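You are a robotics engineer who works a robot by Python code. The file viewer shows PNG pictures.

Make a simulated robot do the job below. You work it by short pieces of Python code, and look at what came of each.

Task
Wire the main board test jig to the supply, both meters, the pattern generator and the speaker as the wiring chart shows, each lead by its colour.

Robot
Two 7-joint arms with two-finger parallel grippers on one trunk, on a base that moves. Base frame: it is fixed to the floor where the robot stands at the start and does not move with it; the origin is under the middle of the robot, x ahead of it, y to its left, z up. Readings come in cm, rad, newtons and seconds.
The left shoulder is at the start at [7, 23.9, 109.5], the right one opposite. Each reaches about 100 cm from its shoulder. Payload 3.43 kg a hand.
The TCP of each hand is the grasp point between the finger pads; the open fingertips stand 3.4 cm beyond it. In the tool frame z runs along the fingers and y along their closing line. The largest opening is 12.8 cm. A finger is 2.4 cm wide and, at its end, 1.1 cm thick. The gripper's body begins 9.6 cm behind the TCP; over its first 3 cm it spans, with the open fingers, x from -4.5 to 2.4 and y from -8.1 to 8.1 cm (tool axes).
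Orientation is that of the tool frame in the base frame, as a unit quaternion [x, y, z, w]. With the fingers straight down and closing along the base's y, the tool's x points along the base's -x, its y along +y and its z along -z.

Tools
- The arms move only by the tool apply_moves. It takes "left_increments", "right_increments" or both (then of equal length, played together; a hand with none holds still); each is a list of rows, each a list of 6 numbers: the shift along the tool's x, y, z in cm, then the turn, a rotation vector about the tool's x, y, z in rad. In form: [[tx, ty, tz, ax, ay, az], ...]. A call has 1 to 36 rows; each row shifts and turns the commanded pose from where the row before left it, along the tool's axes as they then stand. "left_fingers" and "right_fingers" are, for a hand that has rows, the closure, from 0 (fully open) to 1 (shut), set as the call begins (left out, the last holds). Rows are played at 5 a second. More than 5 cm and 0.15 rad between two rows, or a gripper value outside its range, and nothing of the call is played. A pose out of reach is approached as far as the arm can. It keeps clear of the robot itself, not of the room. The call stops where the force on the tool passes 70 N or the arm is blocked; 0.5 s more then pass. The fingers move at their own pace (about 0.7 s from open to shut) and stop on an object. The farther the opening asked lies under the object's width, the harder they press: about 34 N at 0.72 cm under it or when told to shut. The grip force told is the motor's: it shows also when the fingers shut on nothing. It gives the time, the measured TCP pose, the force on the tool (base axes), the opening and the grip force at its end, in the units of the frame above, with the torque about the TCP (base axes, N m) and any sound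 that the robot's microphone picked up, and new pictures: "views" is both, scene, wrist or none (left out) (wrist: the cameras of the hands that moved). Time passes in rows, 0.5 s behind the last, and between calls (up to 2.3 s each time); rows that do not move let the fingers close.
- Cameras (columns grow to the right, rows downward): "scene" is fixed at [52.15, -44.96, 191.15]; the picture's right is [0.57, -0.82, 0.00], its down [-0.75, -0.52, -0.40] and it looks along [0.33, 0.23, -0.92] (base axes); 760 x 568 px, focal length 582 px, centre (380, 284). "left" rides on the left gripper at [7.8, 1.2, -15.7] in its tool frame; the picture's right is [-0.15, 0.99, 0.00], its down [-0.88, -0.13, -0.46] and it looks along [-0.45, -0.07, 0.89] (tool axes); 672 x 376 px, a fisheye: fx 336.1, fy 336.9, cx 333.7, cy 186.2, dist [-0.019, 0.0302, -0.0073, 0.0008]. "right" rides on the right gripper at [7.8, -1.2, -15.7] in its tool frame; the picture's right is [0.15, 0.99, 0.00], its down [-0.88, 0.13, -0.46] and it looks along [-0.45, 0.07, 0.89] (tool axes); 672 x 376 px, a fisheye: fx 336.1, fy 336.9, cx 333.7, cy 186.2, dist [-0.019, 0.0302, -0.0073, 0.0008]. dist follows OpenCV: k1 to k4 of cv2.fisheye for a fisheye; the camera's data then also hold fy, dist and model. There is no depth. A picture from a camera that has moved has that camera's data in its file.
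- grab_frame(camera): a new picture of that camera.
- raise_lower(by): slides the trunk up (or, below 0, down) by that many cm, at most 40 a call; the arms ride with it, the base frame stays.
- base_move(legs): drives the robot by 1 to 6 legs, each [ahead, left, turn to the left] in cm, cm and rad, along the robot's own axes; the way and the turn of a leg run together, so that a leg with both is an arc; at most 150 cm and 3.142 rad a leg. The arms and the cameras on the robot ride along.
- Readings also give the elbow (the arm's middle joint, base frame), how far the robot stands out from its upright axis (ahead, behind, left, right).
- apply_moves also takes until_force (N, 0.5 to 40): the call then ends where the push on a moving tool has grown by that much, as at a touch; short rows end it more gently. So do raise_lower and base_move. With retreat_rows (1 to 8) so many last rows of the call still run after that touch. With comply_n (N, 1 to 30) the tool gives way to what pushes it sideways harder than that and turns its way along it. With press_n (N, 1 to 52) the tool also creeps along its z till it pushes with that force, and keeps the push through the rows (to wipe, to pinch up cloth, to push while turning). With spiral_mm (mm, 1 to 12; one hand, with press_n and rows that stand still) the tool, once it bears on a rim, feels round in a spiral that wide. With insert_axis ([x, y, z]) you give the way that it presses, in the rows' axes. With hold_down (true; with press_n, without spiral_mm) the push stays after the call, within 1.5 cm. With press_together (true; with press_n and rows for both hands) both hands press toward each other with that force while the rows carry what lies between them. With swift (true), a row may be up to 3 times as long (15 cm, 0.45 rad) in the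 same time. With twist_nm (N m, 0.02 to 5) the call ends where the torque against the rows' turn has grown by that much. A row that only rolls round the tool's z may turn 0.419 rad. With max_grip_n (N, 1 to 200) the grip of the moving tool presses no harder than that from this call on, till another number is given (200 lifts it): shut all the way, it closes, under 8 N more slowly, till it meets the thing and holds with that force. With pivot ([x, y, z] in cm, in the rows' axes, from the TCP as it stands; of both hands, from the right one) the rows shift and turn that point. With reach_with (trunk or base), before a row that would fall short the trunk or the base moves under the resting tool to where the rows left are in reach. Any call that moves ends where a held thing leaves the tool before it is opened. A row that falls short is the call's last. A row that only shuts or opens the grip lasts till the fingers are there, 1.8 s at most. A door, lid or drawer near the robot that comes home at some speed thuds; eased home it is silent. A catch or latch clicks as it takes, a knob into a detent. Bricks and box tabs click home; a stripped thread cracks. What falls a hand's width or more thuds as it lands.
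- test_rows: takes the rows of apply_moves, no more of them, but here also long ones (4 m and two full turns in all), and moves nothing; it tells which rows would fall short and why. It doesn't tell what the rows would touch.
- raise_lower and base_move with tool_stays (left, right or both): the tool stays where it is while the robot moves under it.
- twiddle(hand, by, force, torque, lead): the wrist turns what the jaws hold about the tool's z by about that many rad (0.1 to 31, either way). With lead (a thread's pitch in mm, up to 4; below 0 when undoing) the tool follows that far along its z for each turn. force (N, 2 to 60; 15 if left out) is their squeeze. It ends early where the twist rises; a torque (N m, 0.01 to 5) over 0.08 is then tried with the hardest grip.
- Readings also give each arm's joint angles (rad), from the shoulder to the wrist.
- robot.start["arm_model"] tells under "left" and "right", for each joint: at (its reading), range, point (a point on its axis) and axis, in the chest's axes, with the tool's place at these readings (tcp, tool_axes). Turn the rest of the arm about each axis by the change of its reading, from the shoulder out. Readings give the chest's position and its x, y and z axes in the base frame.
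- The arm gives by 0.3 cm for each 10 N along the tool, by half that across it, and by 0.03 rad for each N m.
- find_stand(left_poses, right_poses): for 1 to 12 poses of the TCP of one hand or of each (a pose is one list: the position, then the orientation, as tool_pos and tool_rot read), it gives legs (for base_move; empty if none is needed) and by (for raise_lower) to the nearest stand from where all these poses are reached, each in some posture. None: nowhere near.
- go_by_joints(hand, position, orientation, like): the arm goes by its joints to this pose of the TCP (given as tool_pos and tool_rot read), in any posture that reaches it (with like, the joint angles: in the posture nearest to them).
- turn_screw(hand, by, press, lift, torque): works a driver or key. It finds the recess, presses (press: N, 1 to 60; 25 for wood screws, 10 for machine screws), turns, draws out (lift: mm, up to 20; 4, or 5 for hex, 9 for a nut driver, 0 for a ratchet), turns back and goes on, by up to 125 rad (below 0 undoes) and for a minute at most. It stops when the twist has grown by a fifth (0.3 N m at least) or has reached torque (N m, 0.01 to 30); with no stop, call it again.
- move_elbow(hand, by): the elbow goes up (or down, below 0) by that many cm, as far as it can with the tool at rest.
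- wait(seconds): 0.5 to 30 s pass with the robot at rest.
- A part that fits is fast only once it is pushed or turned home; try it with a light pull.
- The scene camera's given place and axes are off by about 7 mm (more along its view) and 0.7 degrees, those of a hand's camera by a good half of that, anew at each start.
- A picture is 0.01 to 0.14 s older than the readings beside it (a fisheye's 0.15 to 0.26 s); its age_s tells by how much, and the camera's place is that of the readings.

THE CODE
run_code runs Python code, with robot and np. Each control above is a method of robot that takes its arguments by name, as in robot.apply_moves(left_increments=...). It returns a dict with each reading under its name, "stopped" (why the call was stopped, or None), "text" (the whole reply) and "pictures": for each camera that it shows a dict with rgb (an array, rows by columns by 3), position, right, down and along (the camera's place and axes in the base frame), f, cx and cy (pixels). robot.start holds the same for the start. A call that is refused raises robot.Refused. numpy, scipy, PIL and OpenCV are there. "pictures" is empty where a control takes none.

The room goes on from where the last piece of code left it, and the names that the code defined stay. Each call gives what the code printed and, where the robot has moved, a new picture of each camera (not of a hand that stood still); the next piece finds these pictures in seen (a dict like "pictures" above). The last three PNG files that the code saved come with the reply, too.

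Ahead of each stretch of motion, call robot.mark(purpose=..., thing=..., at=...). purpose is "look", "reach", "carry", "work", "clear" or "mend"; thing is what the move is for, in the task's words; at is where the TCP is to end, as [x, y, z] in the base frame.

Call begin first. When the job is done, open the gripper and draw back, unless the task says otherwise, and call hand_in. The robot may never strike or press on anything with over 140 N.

Request:
begin()

```text
The code runs in /workdir/runs/start0.
time_s: 0.0
left_tool_pos: [55.72, 6.05, 105.25]
left_tool_rot: [0.0, 1.0, 0.001, -0.001]
left_force: [0.2, 0.1, 0.0]
left_torque: [-0.01, 0.0, 0.02]
left_finger_gap: 12.81
left_gripper_force: 0.0
left_joint angles: [1.716, 0.368, -1.227, 1.73, -1.365, 1.936, -1.719]
left_elbow: [47.51, 36.42, 116.28]
right_tool_pos: [41.14, -32.25, 103.19]
right_tool_rot: [0.0, 1.0, 0.001, -0.001]
right_force: [1.2, 0.4, -0.2]
right_torque: [0.01, 0.04, 0.01]
right_finger_gap: 12.81
right_gripper_force: 0.0
right_joint angles: [1.581, 1.066, -0.983, 2.278, -1.154, 2.009, -1.836]
right_elbow: [30.27, -59.79, 111.29]
trunk travel left (down, up): [-57.5, 36.5]
robot x, y, heading: [-0.09, 0.58, 0.001]
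stands out: [60.2, 29.9, 43.9, 68.3]
chest position: [0.43, 0.0, 109.57]
chest axes: [[1.0, 0.0, -0.0039], [0.0, 1.0, 0.0011], [0.0039, -0.0011, 1.0]]
at 0 s; pictures: scene, right, left
```

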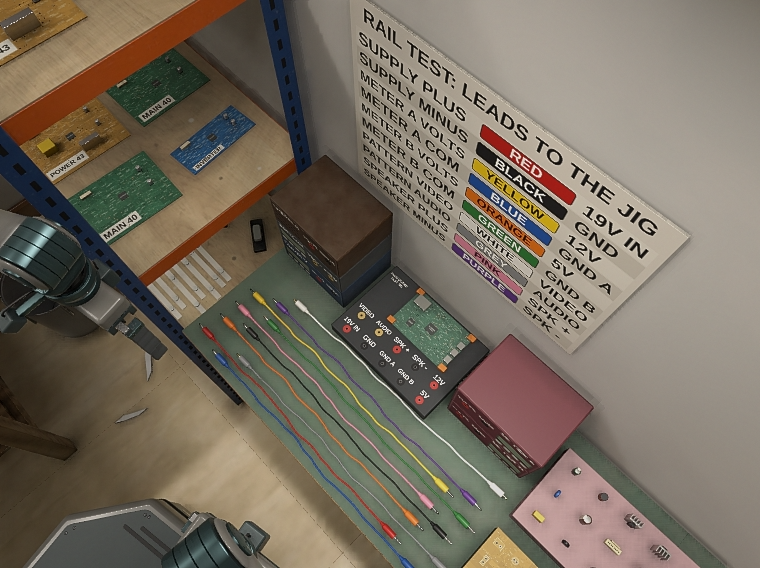

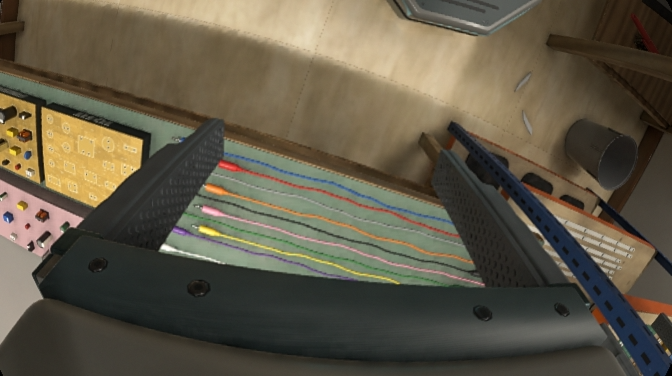

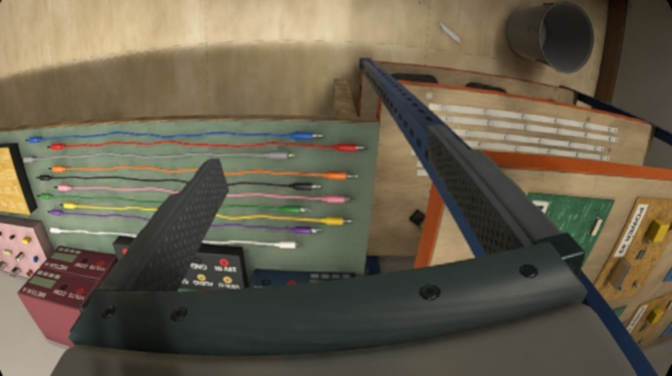

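```python
import numpy as np, cv2, os, json
from PIL import Image
print(robot.start.keys())
for k,v in robot.start.items():
    if k not in('pictures','text'): print(k, v)
for c,p in robot.start['pictures'].items():
    print(c,{k:(v if k!='rgb' else v.shape) for k,v in p.items()})
S=robot.start['pictures']['scene']['rgb']
Image.fromarray(S).resize((760*2,568*2),Image.LANCZOS).save('s2.png')
Image.fromarray(S[140:500,250:620]).resize((370*4,360*4),Image.LANCZOS).save('s3.png')
Image.fromarray(robot.start['pictures']['left']['rgb']).resize((672*2,376*2),Image.LANCZOS).save('l2.png')
print(os.getcwd(), os.listdir('.'))
```

```text
dict_keys(['stopped', 'text', 'time_s', 'left_tool_pos', 'left_tool_rot', 'left_force', 'left_torque', 'left_finger_gap', 'left_gripper_force', 'left_joint angles', 'left_elbow', 'right_tool_pos', 'right_tool_rot', 'right_force', 'right_torque', 'right_finger_gap', 'right_gripper_force', 'right_joint angles', 'right_elbow', 'trunk travel left (down, up)', 'robot x, y, heading', 'stands out', 'chest position', 'chest axes', 'pictures', 'arm_model'])
stopped None
time_s 0.0
left_tool_pos [55.72, 6.05, 105.25]
left_tool_rot [0.0, 1.0, 0.001, -0.001]
left_force [0.2, 0.1, 0.0]
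left_torque [-0.01, 0.0, 0.02]
left_finger_gap 12.81
left_gripper_force 0.0
left_joint angles [1.716, 0.368, -1.227, 1.73, -1.365, 1.936, -1.719]
left_elbow [47.51, 36.42, 116.28]
right_tool_pos [41.14, -32.25, 103.19]
right_tool_rot [0.0, 1.0, 0.001, -0.001]
right_force [1.2, 0.4, -0.2]
right_torque [0.01, 0.04, 0.01]
right_finger_gap 12.81
right_gripper_force 0.0
right_joint angles [1.581, 1.066, -0.983, 2.278, -1.154, 2.009, -1.836]
right_elbow [30.27, -59.79, 111.29]
trunk travel left (down, up) [-57.5, 36.5]
robot x, y, heading [-0.09, 0.58, 0.001]
stands out [60.2, 29.9, 43.9, 68.3]
chest position [0.43, 0.0, 109.57]
chest axes [[1.0, 0.0, -0.0039], [0.0, 1.0, 0.0011], [0.0039, -0.0011, 1.0]]
arm_model {'left': {'at': [1.71566, 0.36879, -1.22627, 1.72945, -1.36485, 1.9354, -1.71967], 'range': [[-1.15192, 2.96706], [-0.40143, 2.56563], [-2.56563, 2.56563], [0.03491, 2.51327], [-2.86234, 2.86234], [-2.00713, 2.00713], [-3.00197, 3.00197]], 'point': [[6.57, 16.45, 0.04], [6.57, 24.07, 0.03], [18.43, 28.7, 1.81], [47.03, 36.65, 7.2], [51.61, 27.41, 11.7], [54.72, 6.28, 19.92], [54.76, 6.27, 14.42]], 'axis': [[0.0, -1.0, 0.0011], [-0.1482, 0.0011, 0.989], [-0.9225, -0.3606, -0.1378], [0.2599, -0.3162, -0.9124], [-0.136, 0.9235, -0.3587], [0.989, 0.1481, 0.0062], [-0.0065, 0.0014, 1.0]], 'slides': [False, False, False, False, False, False, False], 'tcp': [54.88, 6.24, -3.68], 'tool_axes': [[-1.0, 0.0002, -0.0065], [0.0002, 1.0, -0.0014], [0.0065, -0.0014, -1.0]]}, 'right': {'at': [1.58092, 1.06709, -0.98175, 2.27783, -1.15366, 2.00922, -1.83574], 'range': [[-1.15192, 2.96706], [-0.40143, 2.56563], [-2.56563, 2.56563], [0.03491, 2.51327], [-2.86234, 2.86234], [-2.00713, 2.00713], [-3.00197, 3.00197]], 'point': [[6.57, -16.2, 0.08], [6.57, -23.82, 0.09], [12.78, -35.08, 0.19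], [29.6, -60.03, 2.27], [34.85, -51.93, 8.06], [40.21, -31.91, 17.78], [40.24, -31.92, 12.28]], 'axis': [[0.0, -1.0, 0.0011], [0.0141, -0.0011, -0.9999], [0.4826, -0.8758, 0.0078], [-0.4982, -0.2672, 0.8249], [0.2341, 0.8745, 0.4247], [-0.9651, 0.2618, -0.007], [0.0069, -0.0015, -1.0]], 'slides': [False, False, False, False, False, False, False], 'tcp': [40.37, -31.95, -5.82], 'tool_axes': [[-1.0, -0.0001, -0.0069], [-0.0001, 1.0, -0.0015], [0.0069, -0.0015, -1.0]]}}
scene {'position': array([ 52.15, -44.96, 191.15]), 'right': array([ 0.5673, -0.8235,  0.    ]), 'down': array([-0.7548, -0.52  , -0.3997]), 'along': array([ 0.3292,  0.2268, -0.9166]), 'f': 582.2, 'cx': 380.0, 'cy': 284.0, 'age_s': 0.045, 'rgb': (568, 760, 3)}
right {'position': array([ 33.5 , -33.34, 118.94]), 'right': array([-0.1453,  0.9894,  0.0018]), 'down': array([0.8801, 0.1285, 0.457 ]), 'along': array([ 0.4519,  0.068 , -0.8895]), 'f': 336.1, 'cx': 333.7, 'cy': 186.2, 'fy': 336.9, 'dist': array([-0.019 ,  0.0302, -0.0073,  0.0008]), 'model': 'fisheye', 'age_s': 0.209, 'rgb': (376, 672, 3)}
left {'position': array([ 47.91,   7.22, 121.16]), 'right': array([0.1462, 0.9893, 0.0016]), 'down': array([ 0.8812, -0.1309,  0.4544]), 'along': array([ 0.4496, -0.065 , -0.8909]), 'f': 336.1, 'cx': 333.7, 'cy': 186.2, 'fy': 336.9, 'dist': array([-0.019 ,  0.0302, -0.0073,  0.0008]), 'model': 'fisheye', 'age_s': 0.162, 'rgb': (376, 672, 3)}
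/workdir/runs/start0 ['s3.png', 'now.json', '.link', 'l2.png', '.new', '.mark', '.shown', 's2.png', 'printed.txt', 'pics']
at 0 s; pictures: s2.png, s3.png, l2.png
```

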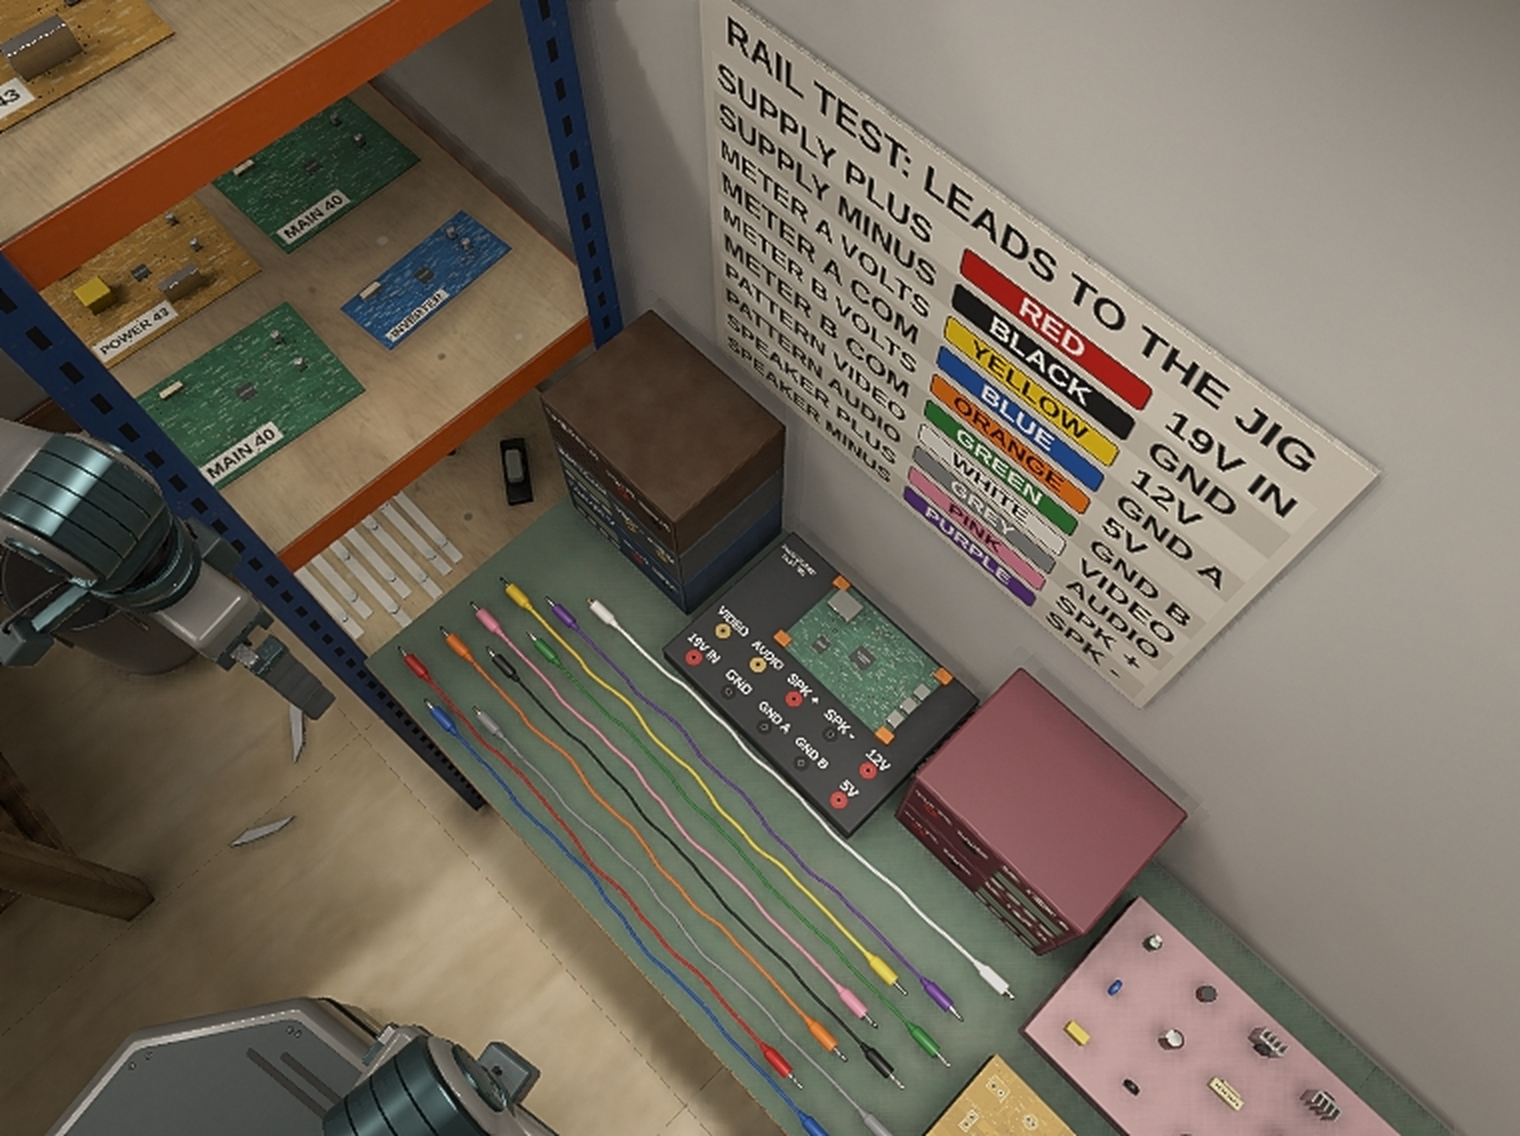

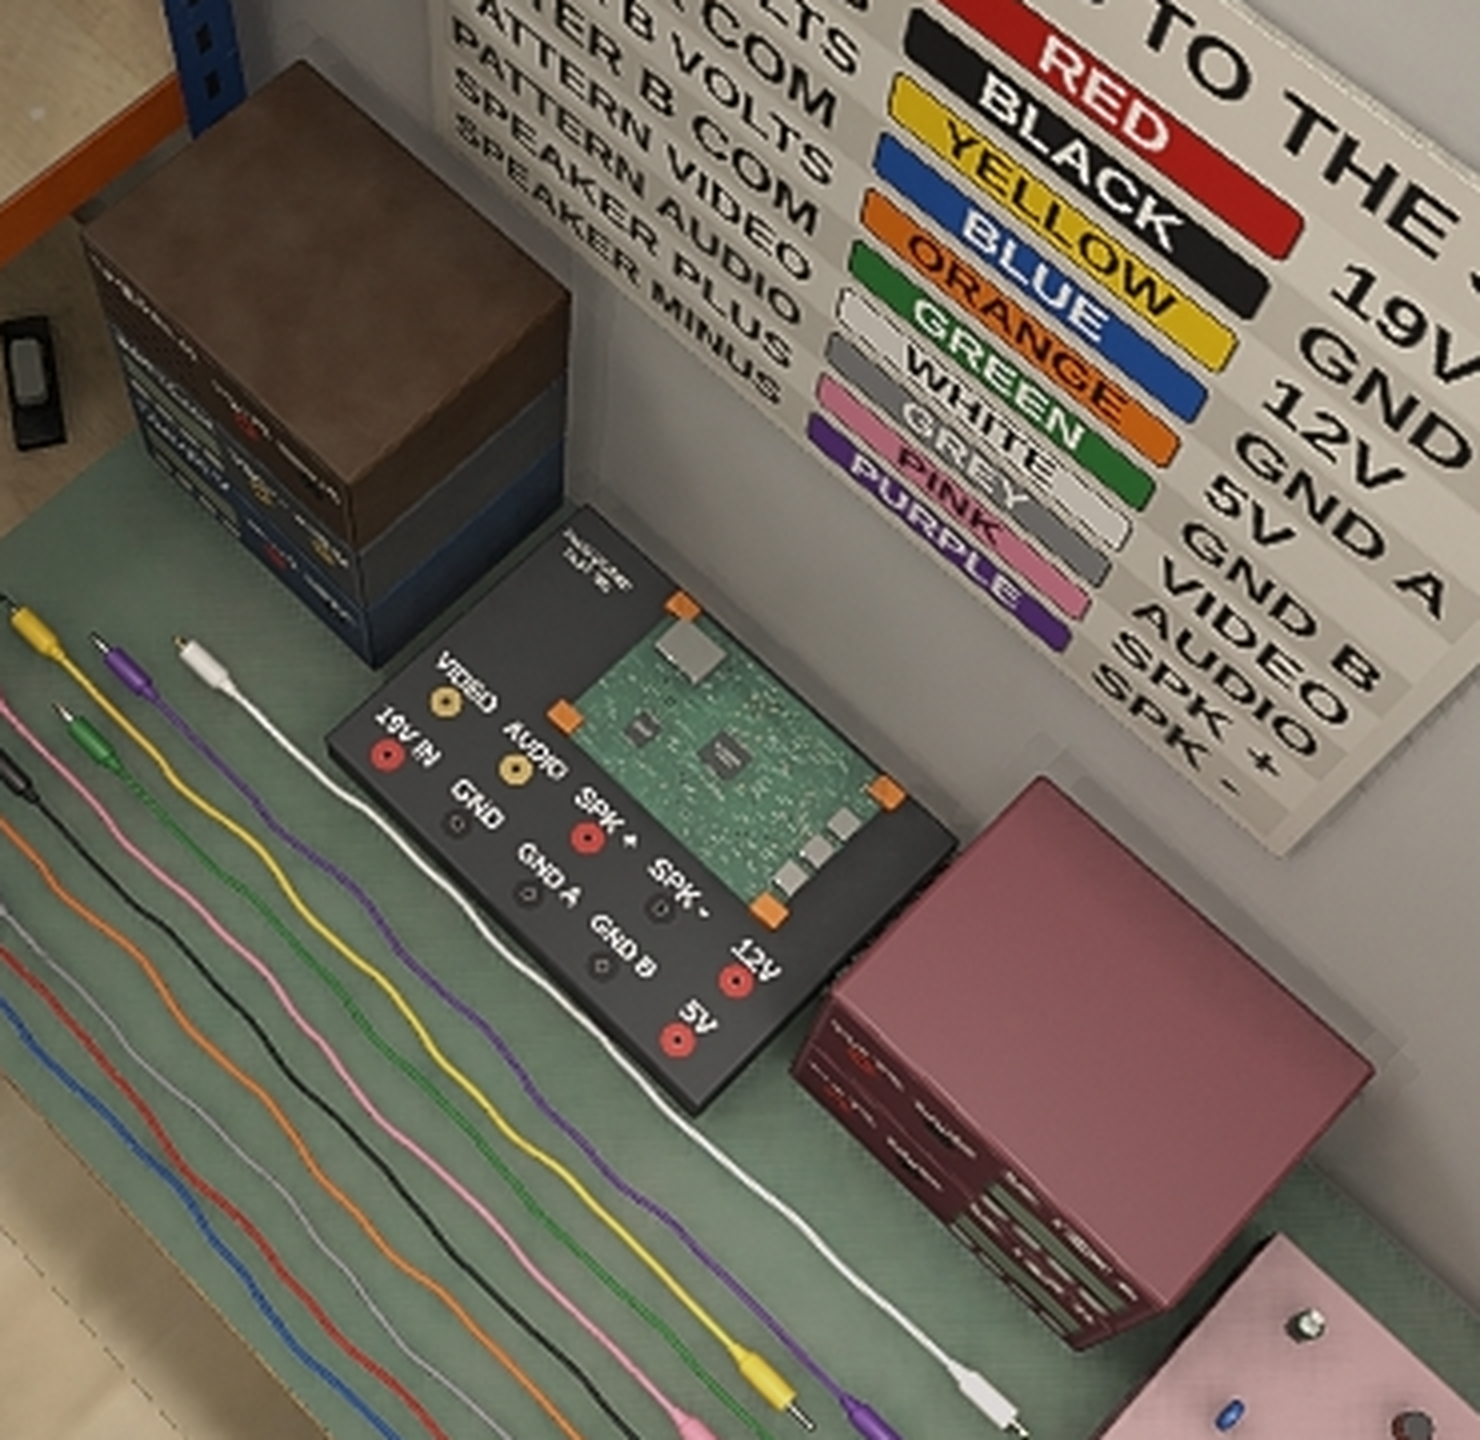

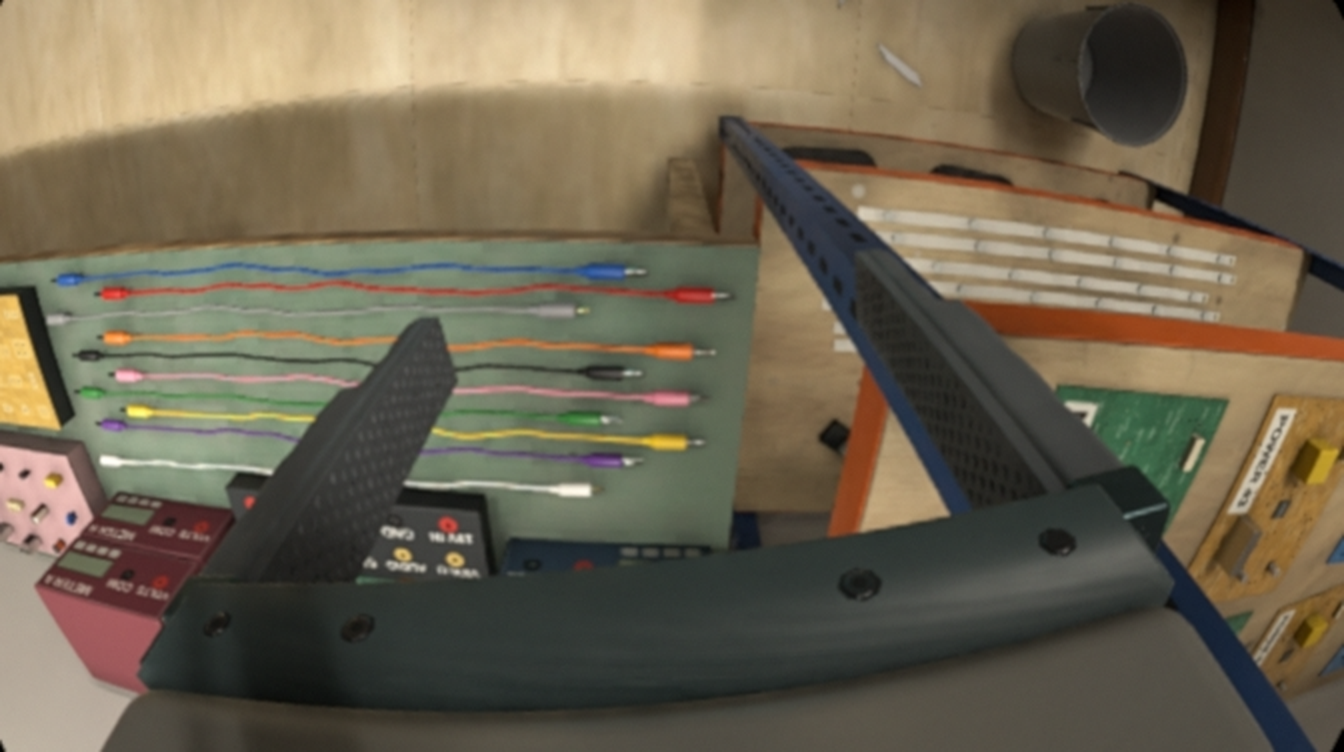

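```python
from scipy.spatial.transform import Rotation as Rot
from scipy.optimize import least_squares
np.set_printoptions(precision=2,suppress=True,linewidth=150)
def ray(p,u,v):
    if p.get('model')=='fisheye':
        K=np.array([[p['f'],0,p['cx']],[0,p['fy'],p['cy']],[0,0,1.]])
        xd=(u-p['cx'])/p['f']; yd=(v-p['cy'])/p['fy']; td=np.hypot(xd,yd)
        k=p['dist']; t=td
        for _ in range(20):
            f=t*(1+k[0]*t**2+k[1]*t**4+k[2]*t**6+k[3]*t**8)-td
            t-=f/(1+3*k[0]*t**2+5*k[1]*t**4+7*k[2]*t**6+9*k[3]*t**8)
        s=np.sin(t)/max(td,1e-9)
        d=np.array([xd*s,yd*s,np.cos(t)])
    else:
        d=np.array([(u-p['cx'])/p['f'],(v-p['cy'])/p['f'],1.]); d/=np.linalg.norm(d)
    D=d[0]*np.array(p['right'])+d[1]*np.array(p['down'])+d[2]*np.array(p['along'])
    return np.array(p['position'],float),D/np.linalg.norm(D)
def proj(p,X):
    d=np.array(X,float)-p['position']; x=d@p['right'];y=d@p['down'];z=d@p['along']
    if p.get('model')=='fisheye':
        r=np.hypot(x,y); t=np.arctan2(r,z);k=p['dist']
        td=t*(1+k[0]*t**2+k[1]*t**4+k[2]*t**6+k[3]*t**8)
        return np.array([p['cx']+p['f']*td*x/max(r,1e-9),p['cy']+p['fy']*td*y/max(r,1e-9)])
    return np.array([p['cx']+p['f']*x/z,p['cy']+p['f']*y/z])
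def tri(obs):
    A=np.zeros((3,3));b=np.zeros(3);rs=[]
    for p,u,v in obs:
        o,d=ray(p,u,v);M=np.eye(3)-np.outer(d,d);A+=M;b+=M@o;rs.append((o,d))
    X=np.linalg.solve(A,b)
    return X,[round(float(np.linalg.norm(np.cross(X-o,d))),2) for o,d in rs]
def onz(p,u,v,z):
    o,d=ray(p,u,v);return o+d*(z-o[2])/d[2]
def onx(p,u,v,x):
    o,d=ray(p,u,v);return o+d*(x-o[0])/d[0]
def crop(p,x0,y0,x1,y1,s,name,grid=True,gam=1.0,pts=None):
    im=p['rgb'] if isinstance(p,dict) else p
    a=im[y0:y1,x0:x1]
    if gam!=1: a=(255*(a/255.)**gam).astype(np.uint8)
    a=cv2.resize(a,None,fx=s,fy=s,interpolation=cv2.INTER_CUBIC)
    if grid:
        st=10 if s>=6 else 20
        for x in range((x0//st+1)*st,x1,st):
            X=int((x-x0+.5)*s);cv2.line(a,(X,0),(X,8),(255,255,0),1);cv2.putText(a,str(x),(X-12,20),0,.4,(255,255,0),1)
        for y in range((y0//st+1)*st,y1,st):
            Y=int((y-y0+.5)*s);cv2.line(a,(0,Y),(8,Y),(255,255,0),1);cv2.putText(a,str(y),(10,Y+4),0,.4,(255,255,0),1)
    if pts is not None:
        for q in pts:
            cv2.drawMarker(a,(int((q[0]-x0+.5)*s),int((q[1]-y0+.5)*s)),(0,255,255),cv2.MARKER_CROSS,10,1)
    if name: Image.fromarray(a).save(name)
    return a
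P0=robot.start['pictures']; SC=P0['scene'];L0=P0['left'];R0=P0['right']
# plug body centres (from 2x pictures)
sL={'blue':(442,719),'red':(415,667),'grey':(487,722),'orange':(458,647),'black':(502,666),'pink':(486,619),'green':(544,650),'yellow':(517,595),'purple':(564,615),'white':(601,612)}
lL={'blue':(605,271),'red':(695,296),'grey':(558,311),'orange':(674,352),'black':(604,372),'pink':(672,398),'green':(586,418),'yellow':(668,442),'purple':(605,461),'white':(574,490)}
for c in sL:
    print(c,tri([(SC,sL[c][0]/2-.25,sL[c][1]/2-.25),(L0,lL[c][0]/2-.25,lL[c][1]/2-.25)]))
sR={'red':(778,1062),'orange':(820,1038),'black':(879,1063),'pink':(852,1002),'green':(925,1042),'yellow':(884,970),'purple':(940,997),'white':(991,979)}
lR={'red':(114,294),'orange':(117,338),'black':(89,356),'pink':(128,375),'green':(91,392),'yellow':(138,411),'purple':(113,425),'white':(111,461)}
for c in sR:
    print(c,tri([(SC,sR[c][0]/2-.25,sR[c][1]/2-.25),(L0,lR[c][0]/2-.25,lR[c][1]/2-.25)]))
for n,s,l in [('19V',(693,657),(447,525)),('video',(723,631),(455,560)),('audio',(758,664),(402,555)),('5V',(839,800),(250,502))]:
    print(n,tri([(SC,s[0]/2-.25,s[1]/2-.25),(L0,l[0]/2-.25,l[1]/2-.25)]))
crop(R0,0,60,336,300,4,'a.png')
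crop(L0,0,200,200,360,7,'b.png',gam=.7)
crop(SC,255,150,400,320,8,'c.png',gam=.6)
```

```text
blue (array([61.5 ,  0.69, 76.72]), [0.35, 0.35])
red (array([64.13,  6.57, 77.04]), [0.39, 0.39])
grey (array([63.9 , -3.24, 76.68]), [0.39, 0.39])
orange (array([68.34,  4.48, 76.76]), [0.38, 0.38])
black (array([69.21, -0.79, 76.93]), [0.26, 0.26])
pink (array([72.2 ,  3.89, 76.93]), [0.18, 0.18])
green (array([73.15, -3.05, 76.43]), [0.29, 0.29])
yellow (array([76.18,  3.01, 76.76]), [0.16, 0.16])
purple (array([77.36, -2.35, 76.46]), [0.25, 0.25])
white (array([79.78, -5.45, 76.65]), [0.23, 0.23])
red (array([ 54.59, -45.52,  75.95]), [0.55, 0.55])
orange (array([ 58.59, -47.51,  76.05]), [0.7, 0.7])
black (array([ 59.74, -53.12,  76.04]), [0.56, 0.56])
pink (array([ 62.68, -48.26,  75.99]), [0.51, 0.51])
green (array([ 63.6 , -55.64,  75.95]), [0.53, 0.53])
yellow (array([ 66.67, -49.21,  76.02]), [0.44, 0.44])
purple (array([ 67.75, -54.76,  75.79]), [0.54, 0.54])
white (array([ 71.75, -57.81,  76.21]), [0.55, 0.55])
19V (array([ 80.8 , -16.86,  78.55]), [0.27, 0.27])
video (array([ 84.94, -17.65,  78.37]), [0.33, 0.33])
audio (array([ 84.01, -22.71,  78.41]), [0.3, 0.3])
5V (array([ 77.02, -37.17,  78.29]), [0.25, 0.25])
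at 0 s; pictures: a.png, b.png, c.png
```

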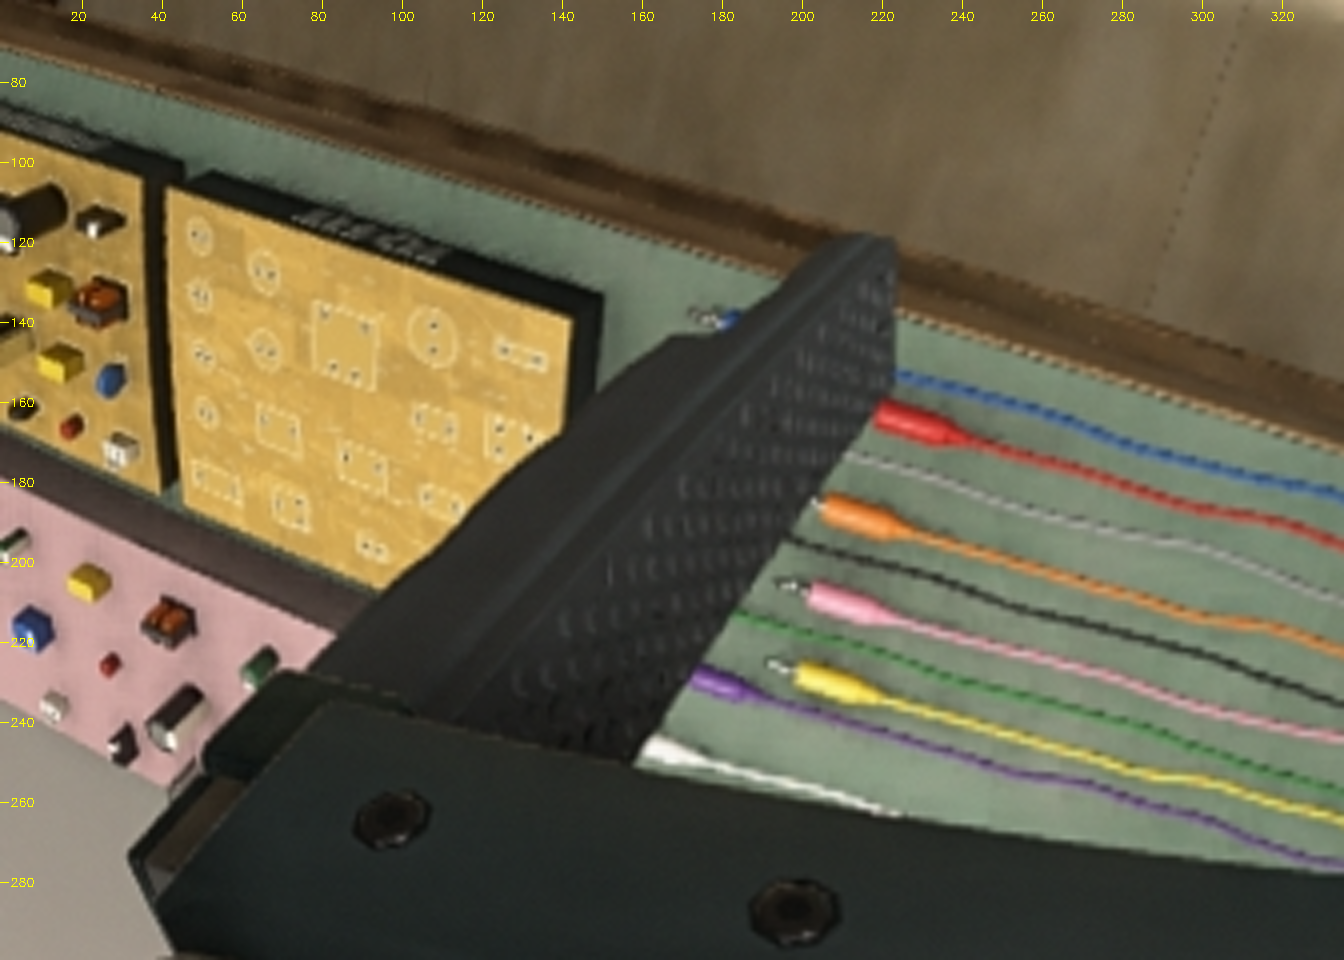

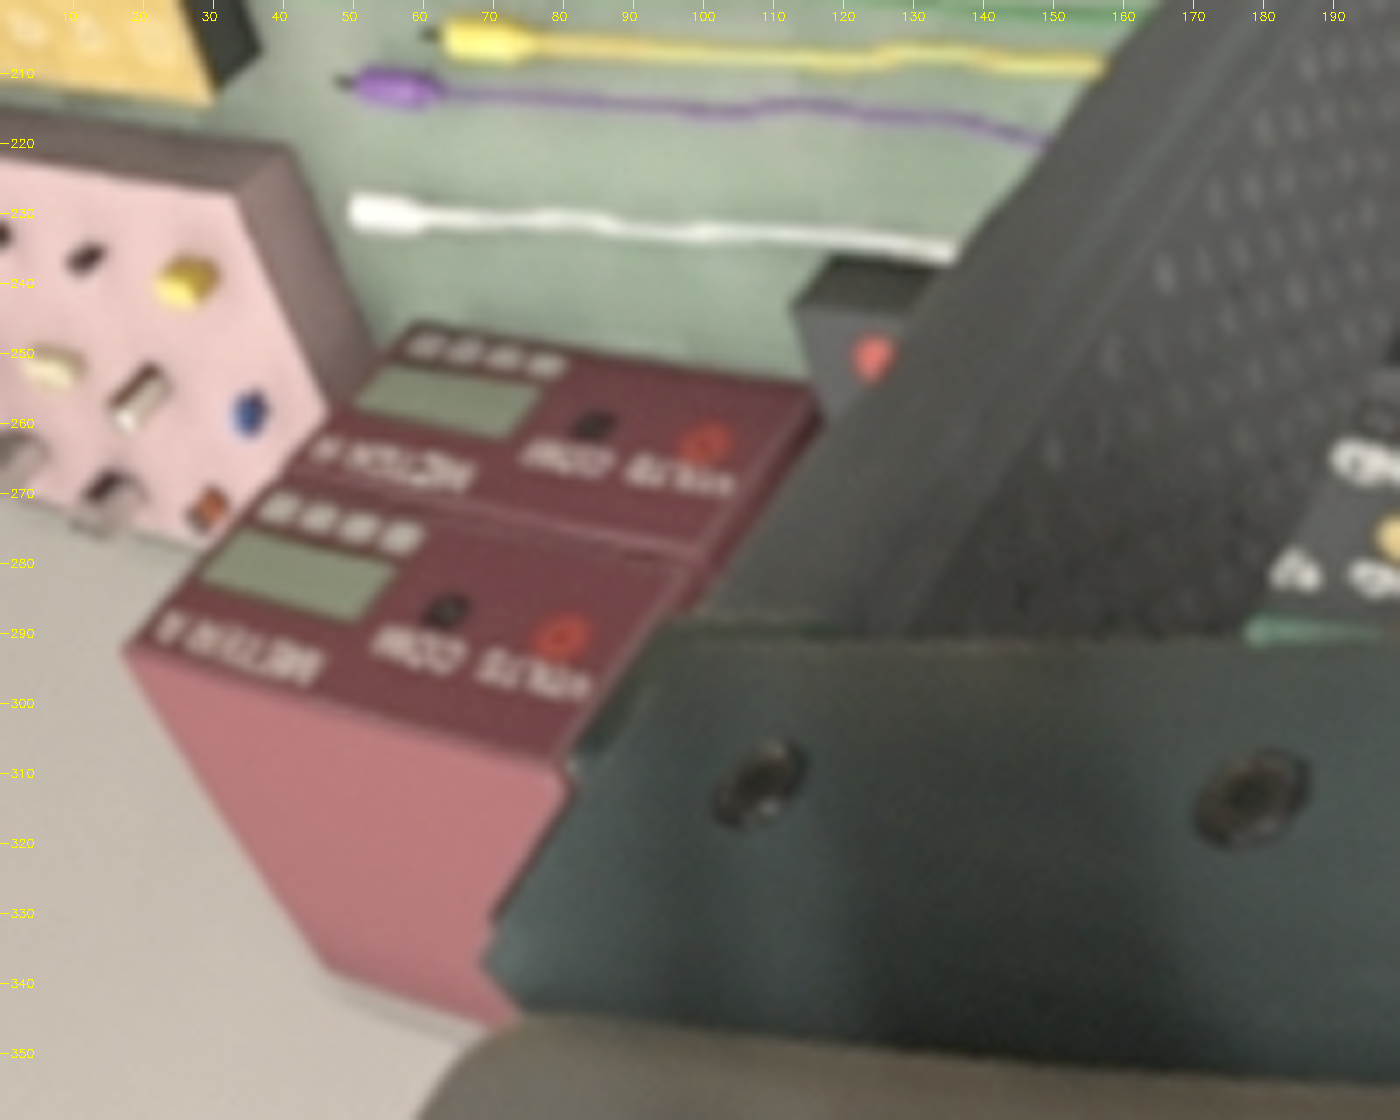

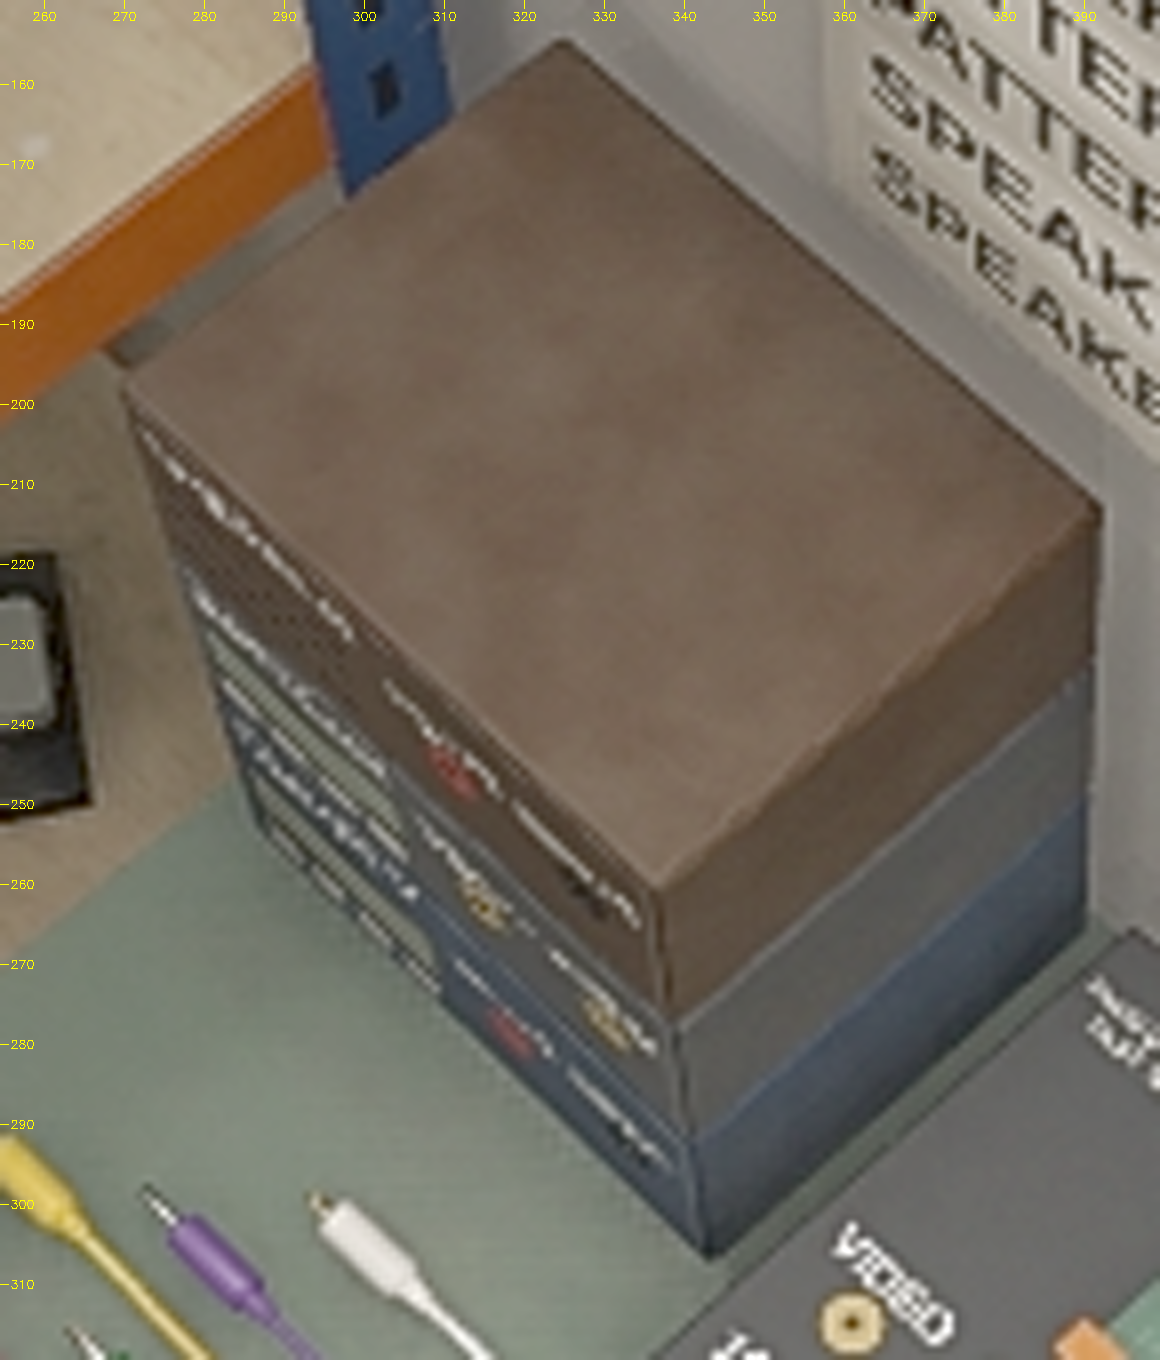

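```python
def s2(u,v): return (u/2-.25,v/2-.25)
ZB=75.5
pts={'jigFL':(*s2(664,650),78.4),'jigFR':(*s2(850,834),78.4),'jigBL':(*s2(793,533),78.4),'jigBR':(*s2(979,701),78.4),
'LstackFRb':(343.5,306.5,ZB),'LstackFLb':(287,252,ZB),'LstackBRb':(390,265,ZB),
'RstackFLb':(*s2(896,815),ZB),'RstackFRb':(*s2(1042,954),ZB),
'benchFL':(*s2(366,660),ZB),'benchF':(*s2(770,1125),ZB),'benchL':(*s2(560,503),ZB),'postfoot':(*s2(482,808),0)}
W={k:onz(SC,*v) for k,v in pts.items()}
for k in W: print(k,W[k])
for a,b in [('jigFL','jigFR'),('jigBL','jigBR'),('benchFL','benchF'),('LstackFLb','LstackFRb'),('RstackFLb','RstackFRb')]:
    d=W[a]-W[b];print(a,np.arctan2(-d[0],d[1]),np.linalg.norm(d))
A=-0.183
def mkB(A): return np.array([[np.cos(A),-np.sin(A),0],[np.sin(A),np.cos(A),0],[0,0,1.]])
B=mkB(A)
for k in W: print(k,B.T@W[k])
def onu(p,u,v,U):
    o,d=ray(p,u,v);o=B.T@o;d=B.T@d;return o+d*(U-o[0])/d[0]
uL=(B.T@W['LstackFRb'])[0];uR=(B.T@W['RstackFLb'])[0]
for n,q in [('topFR',(336.5,259.5)),('topFL',(269.5,198)),('spk+',(311,246)),('spk-',(327.5,261)),('vid',(315,263)),('aud',(330.5,277.5)),('sup+',(318.3,278.5)),('sup-',(333,292))]:
    print(n,onu(SC,*q,uL))
for n,q in [('topFL',s2(916,776)),('topFR',s2(1085,934))]:
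    print(n,onu(SC,*q,uR))
for n,q in [('AV',(100.5,263)),('AC',(84.3,260.5)),('BV',(79.7,290.7)),('BC',(63.5,287))]:
    print(n,onu(L0,*q,uR))
J={'19V':(693,657),'GND':(728,691),'GNDA':(764,727),'GNDB':(800,763),'5V':(839,800),'VIDEO':(723,631),'AUDIO':(758,664),'SPK+':(794,699),'SPK-':(830,734),'12V':(868,770)}
for k in J: print(k,B.T@onz(SC,*s2(*J[k]),78.4))
for c in sL: print(c,B.T@onz(SC,*s2(*sL[c]),76.2), B.T@onz(SC,*s2(*sR[c]),76.2) if c in sR else '')
crop(SC,430,320,610,500,7,'a.png',gam=.6)
crop(SC,185,275,325,385,9,'b.png',gam=.8)
crop(SC,370,460,530,568,8,'c.png',gam=.8)
```

```text
jigFL [ 79.53 -14.09  78.4 ]
jigFR [ 74.61 -39.93  78.4 ]
jigBL [ 98.03 -17.57  78.4 ]
jigBR [ 93.14 -43.43  78.4 ]
LstackFRb [ 84.97 -12.91  75.5 ]
LstackFLb [88.35  5.06 75.5 ]
LstackBRb [ 98.69 -15.57  75.5 ]
RstackFLb [ 79.34 -42.55  75.5 ]
RstackFRb [ 76.02 -60.89  75.5 ]
benchFL [61.63 11.76 75.5 ]
benchF [ 49.34 -47.93  75.5 ]
benchL [87.59  6.5  75.5 ]
postfoot [59.47 15.67  0.  ]
jigFL -0.1881741815120268 26.31100318180479
jigBL -0.18706681125288233 26.30929388031221
benchFL -0.20301380677434955 60.940416701065075
LstackFLb -0.18648662265557547 18.281137016737574
RstackFLb -0.17956717242423728 18.6380057492357
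jigFL [80.76  0.62 78.4 ]
jigFR [ 80.63 -25.69  78.4 ]
jigBL [99.59  0.56 78.4 ]
jigBR [ 99.49 -25.75  78.4 ]
LstackFRb [85.89  2.77 75.5 ]
LstackFLb [85.96 21.05 75.5 ]
LstackBRb [99.87  2.65 75.5 ]
RstackFLb [ 85.76 -27.4   75.5 ]
RstackFRb [ 85.83 -46.04  75.5 ]
benchFL [58.46 22.78 75.5 ]
benchF [ 57.24 -38.15  75.5 ]
benchL [84.94 22.33 75.5 ]
postfoot [55.63 26.23  0.  ]
topFR [85.89  2.65 98.53]
topFL [85.89 20.89 98.16]
spk+ [85.89 10.17 93.4 ]
spk- [85.89  5.58 93.64]
vid [85.89 10.18 85.99]
aud [85.89  5.62 86.09]
sup+ [85.89 10.33 78.16]
sup- [85.89  5.72 78.51]
topFL [ 85.76 -27.38  91.81]
topFR [ 85.76 -45.91  91.99]
AV [ 85.76 -29.15  79.56]
AC [ 85.76 -33.69  79.64]
BV [ 85.76 -29.1   87.87]
BC [ 85.76 -33.54  87.91]
19V [82.34 -2.03 78.4 ]
GND [82.34 -7.15 78.4 ]
GNDA [ 82.27 -12.37  78.4 ]
GNDB [ 82.19 -17.45  78.4 ]
5V [ 82.26 -22.68  78.4 ]
VIDEO [86.49 -2.16 78.4 ]
AUDIO [86.51 -7.26 78.4 ]
SPK+ [ 86.46 -12.45  78.4 ]
SPK- [ 86.41 -17.51  78.4 ]
12V [ 86.42 -22.66  78.4 ]
blue [60.07 11.86 76.2 ] 
red [61.6  18.22 76.2 ] [ 61.43 -35.    76.2 ]
grey [63.12  8.37 76.2 ] 
orange [66.15 16.78 76.2 ] [ 65.59 -36.29  76.2 ]
black [68.06 11.92 76.2 ] [ 67.87 -41.54  76.2 ]
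pink [70.23 17.14 76.2 ] [ 69.92 -36.24  76.2 ]
green [72.3  10.17 76.2 ] [ 72.15 -43.31  76.2 ]
yellow [74.33 16.93 76.2 ] [ 74.09 -36.43  76.2 ]
purple [76.37 11.66 76.2 ] [ 76.02 -41.71  76.2 ]
white [79.37  9.15 76.2 ] [ 80.57 -44.03  76.2 ]
at 0 s; pictures: a.png, b.png, c.png
```

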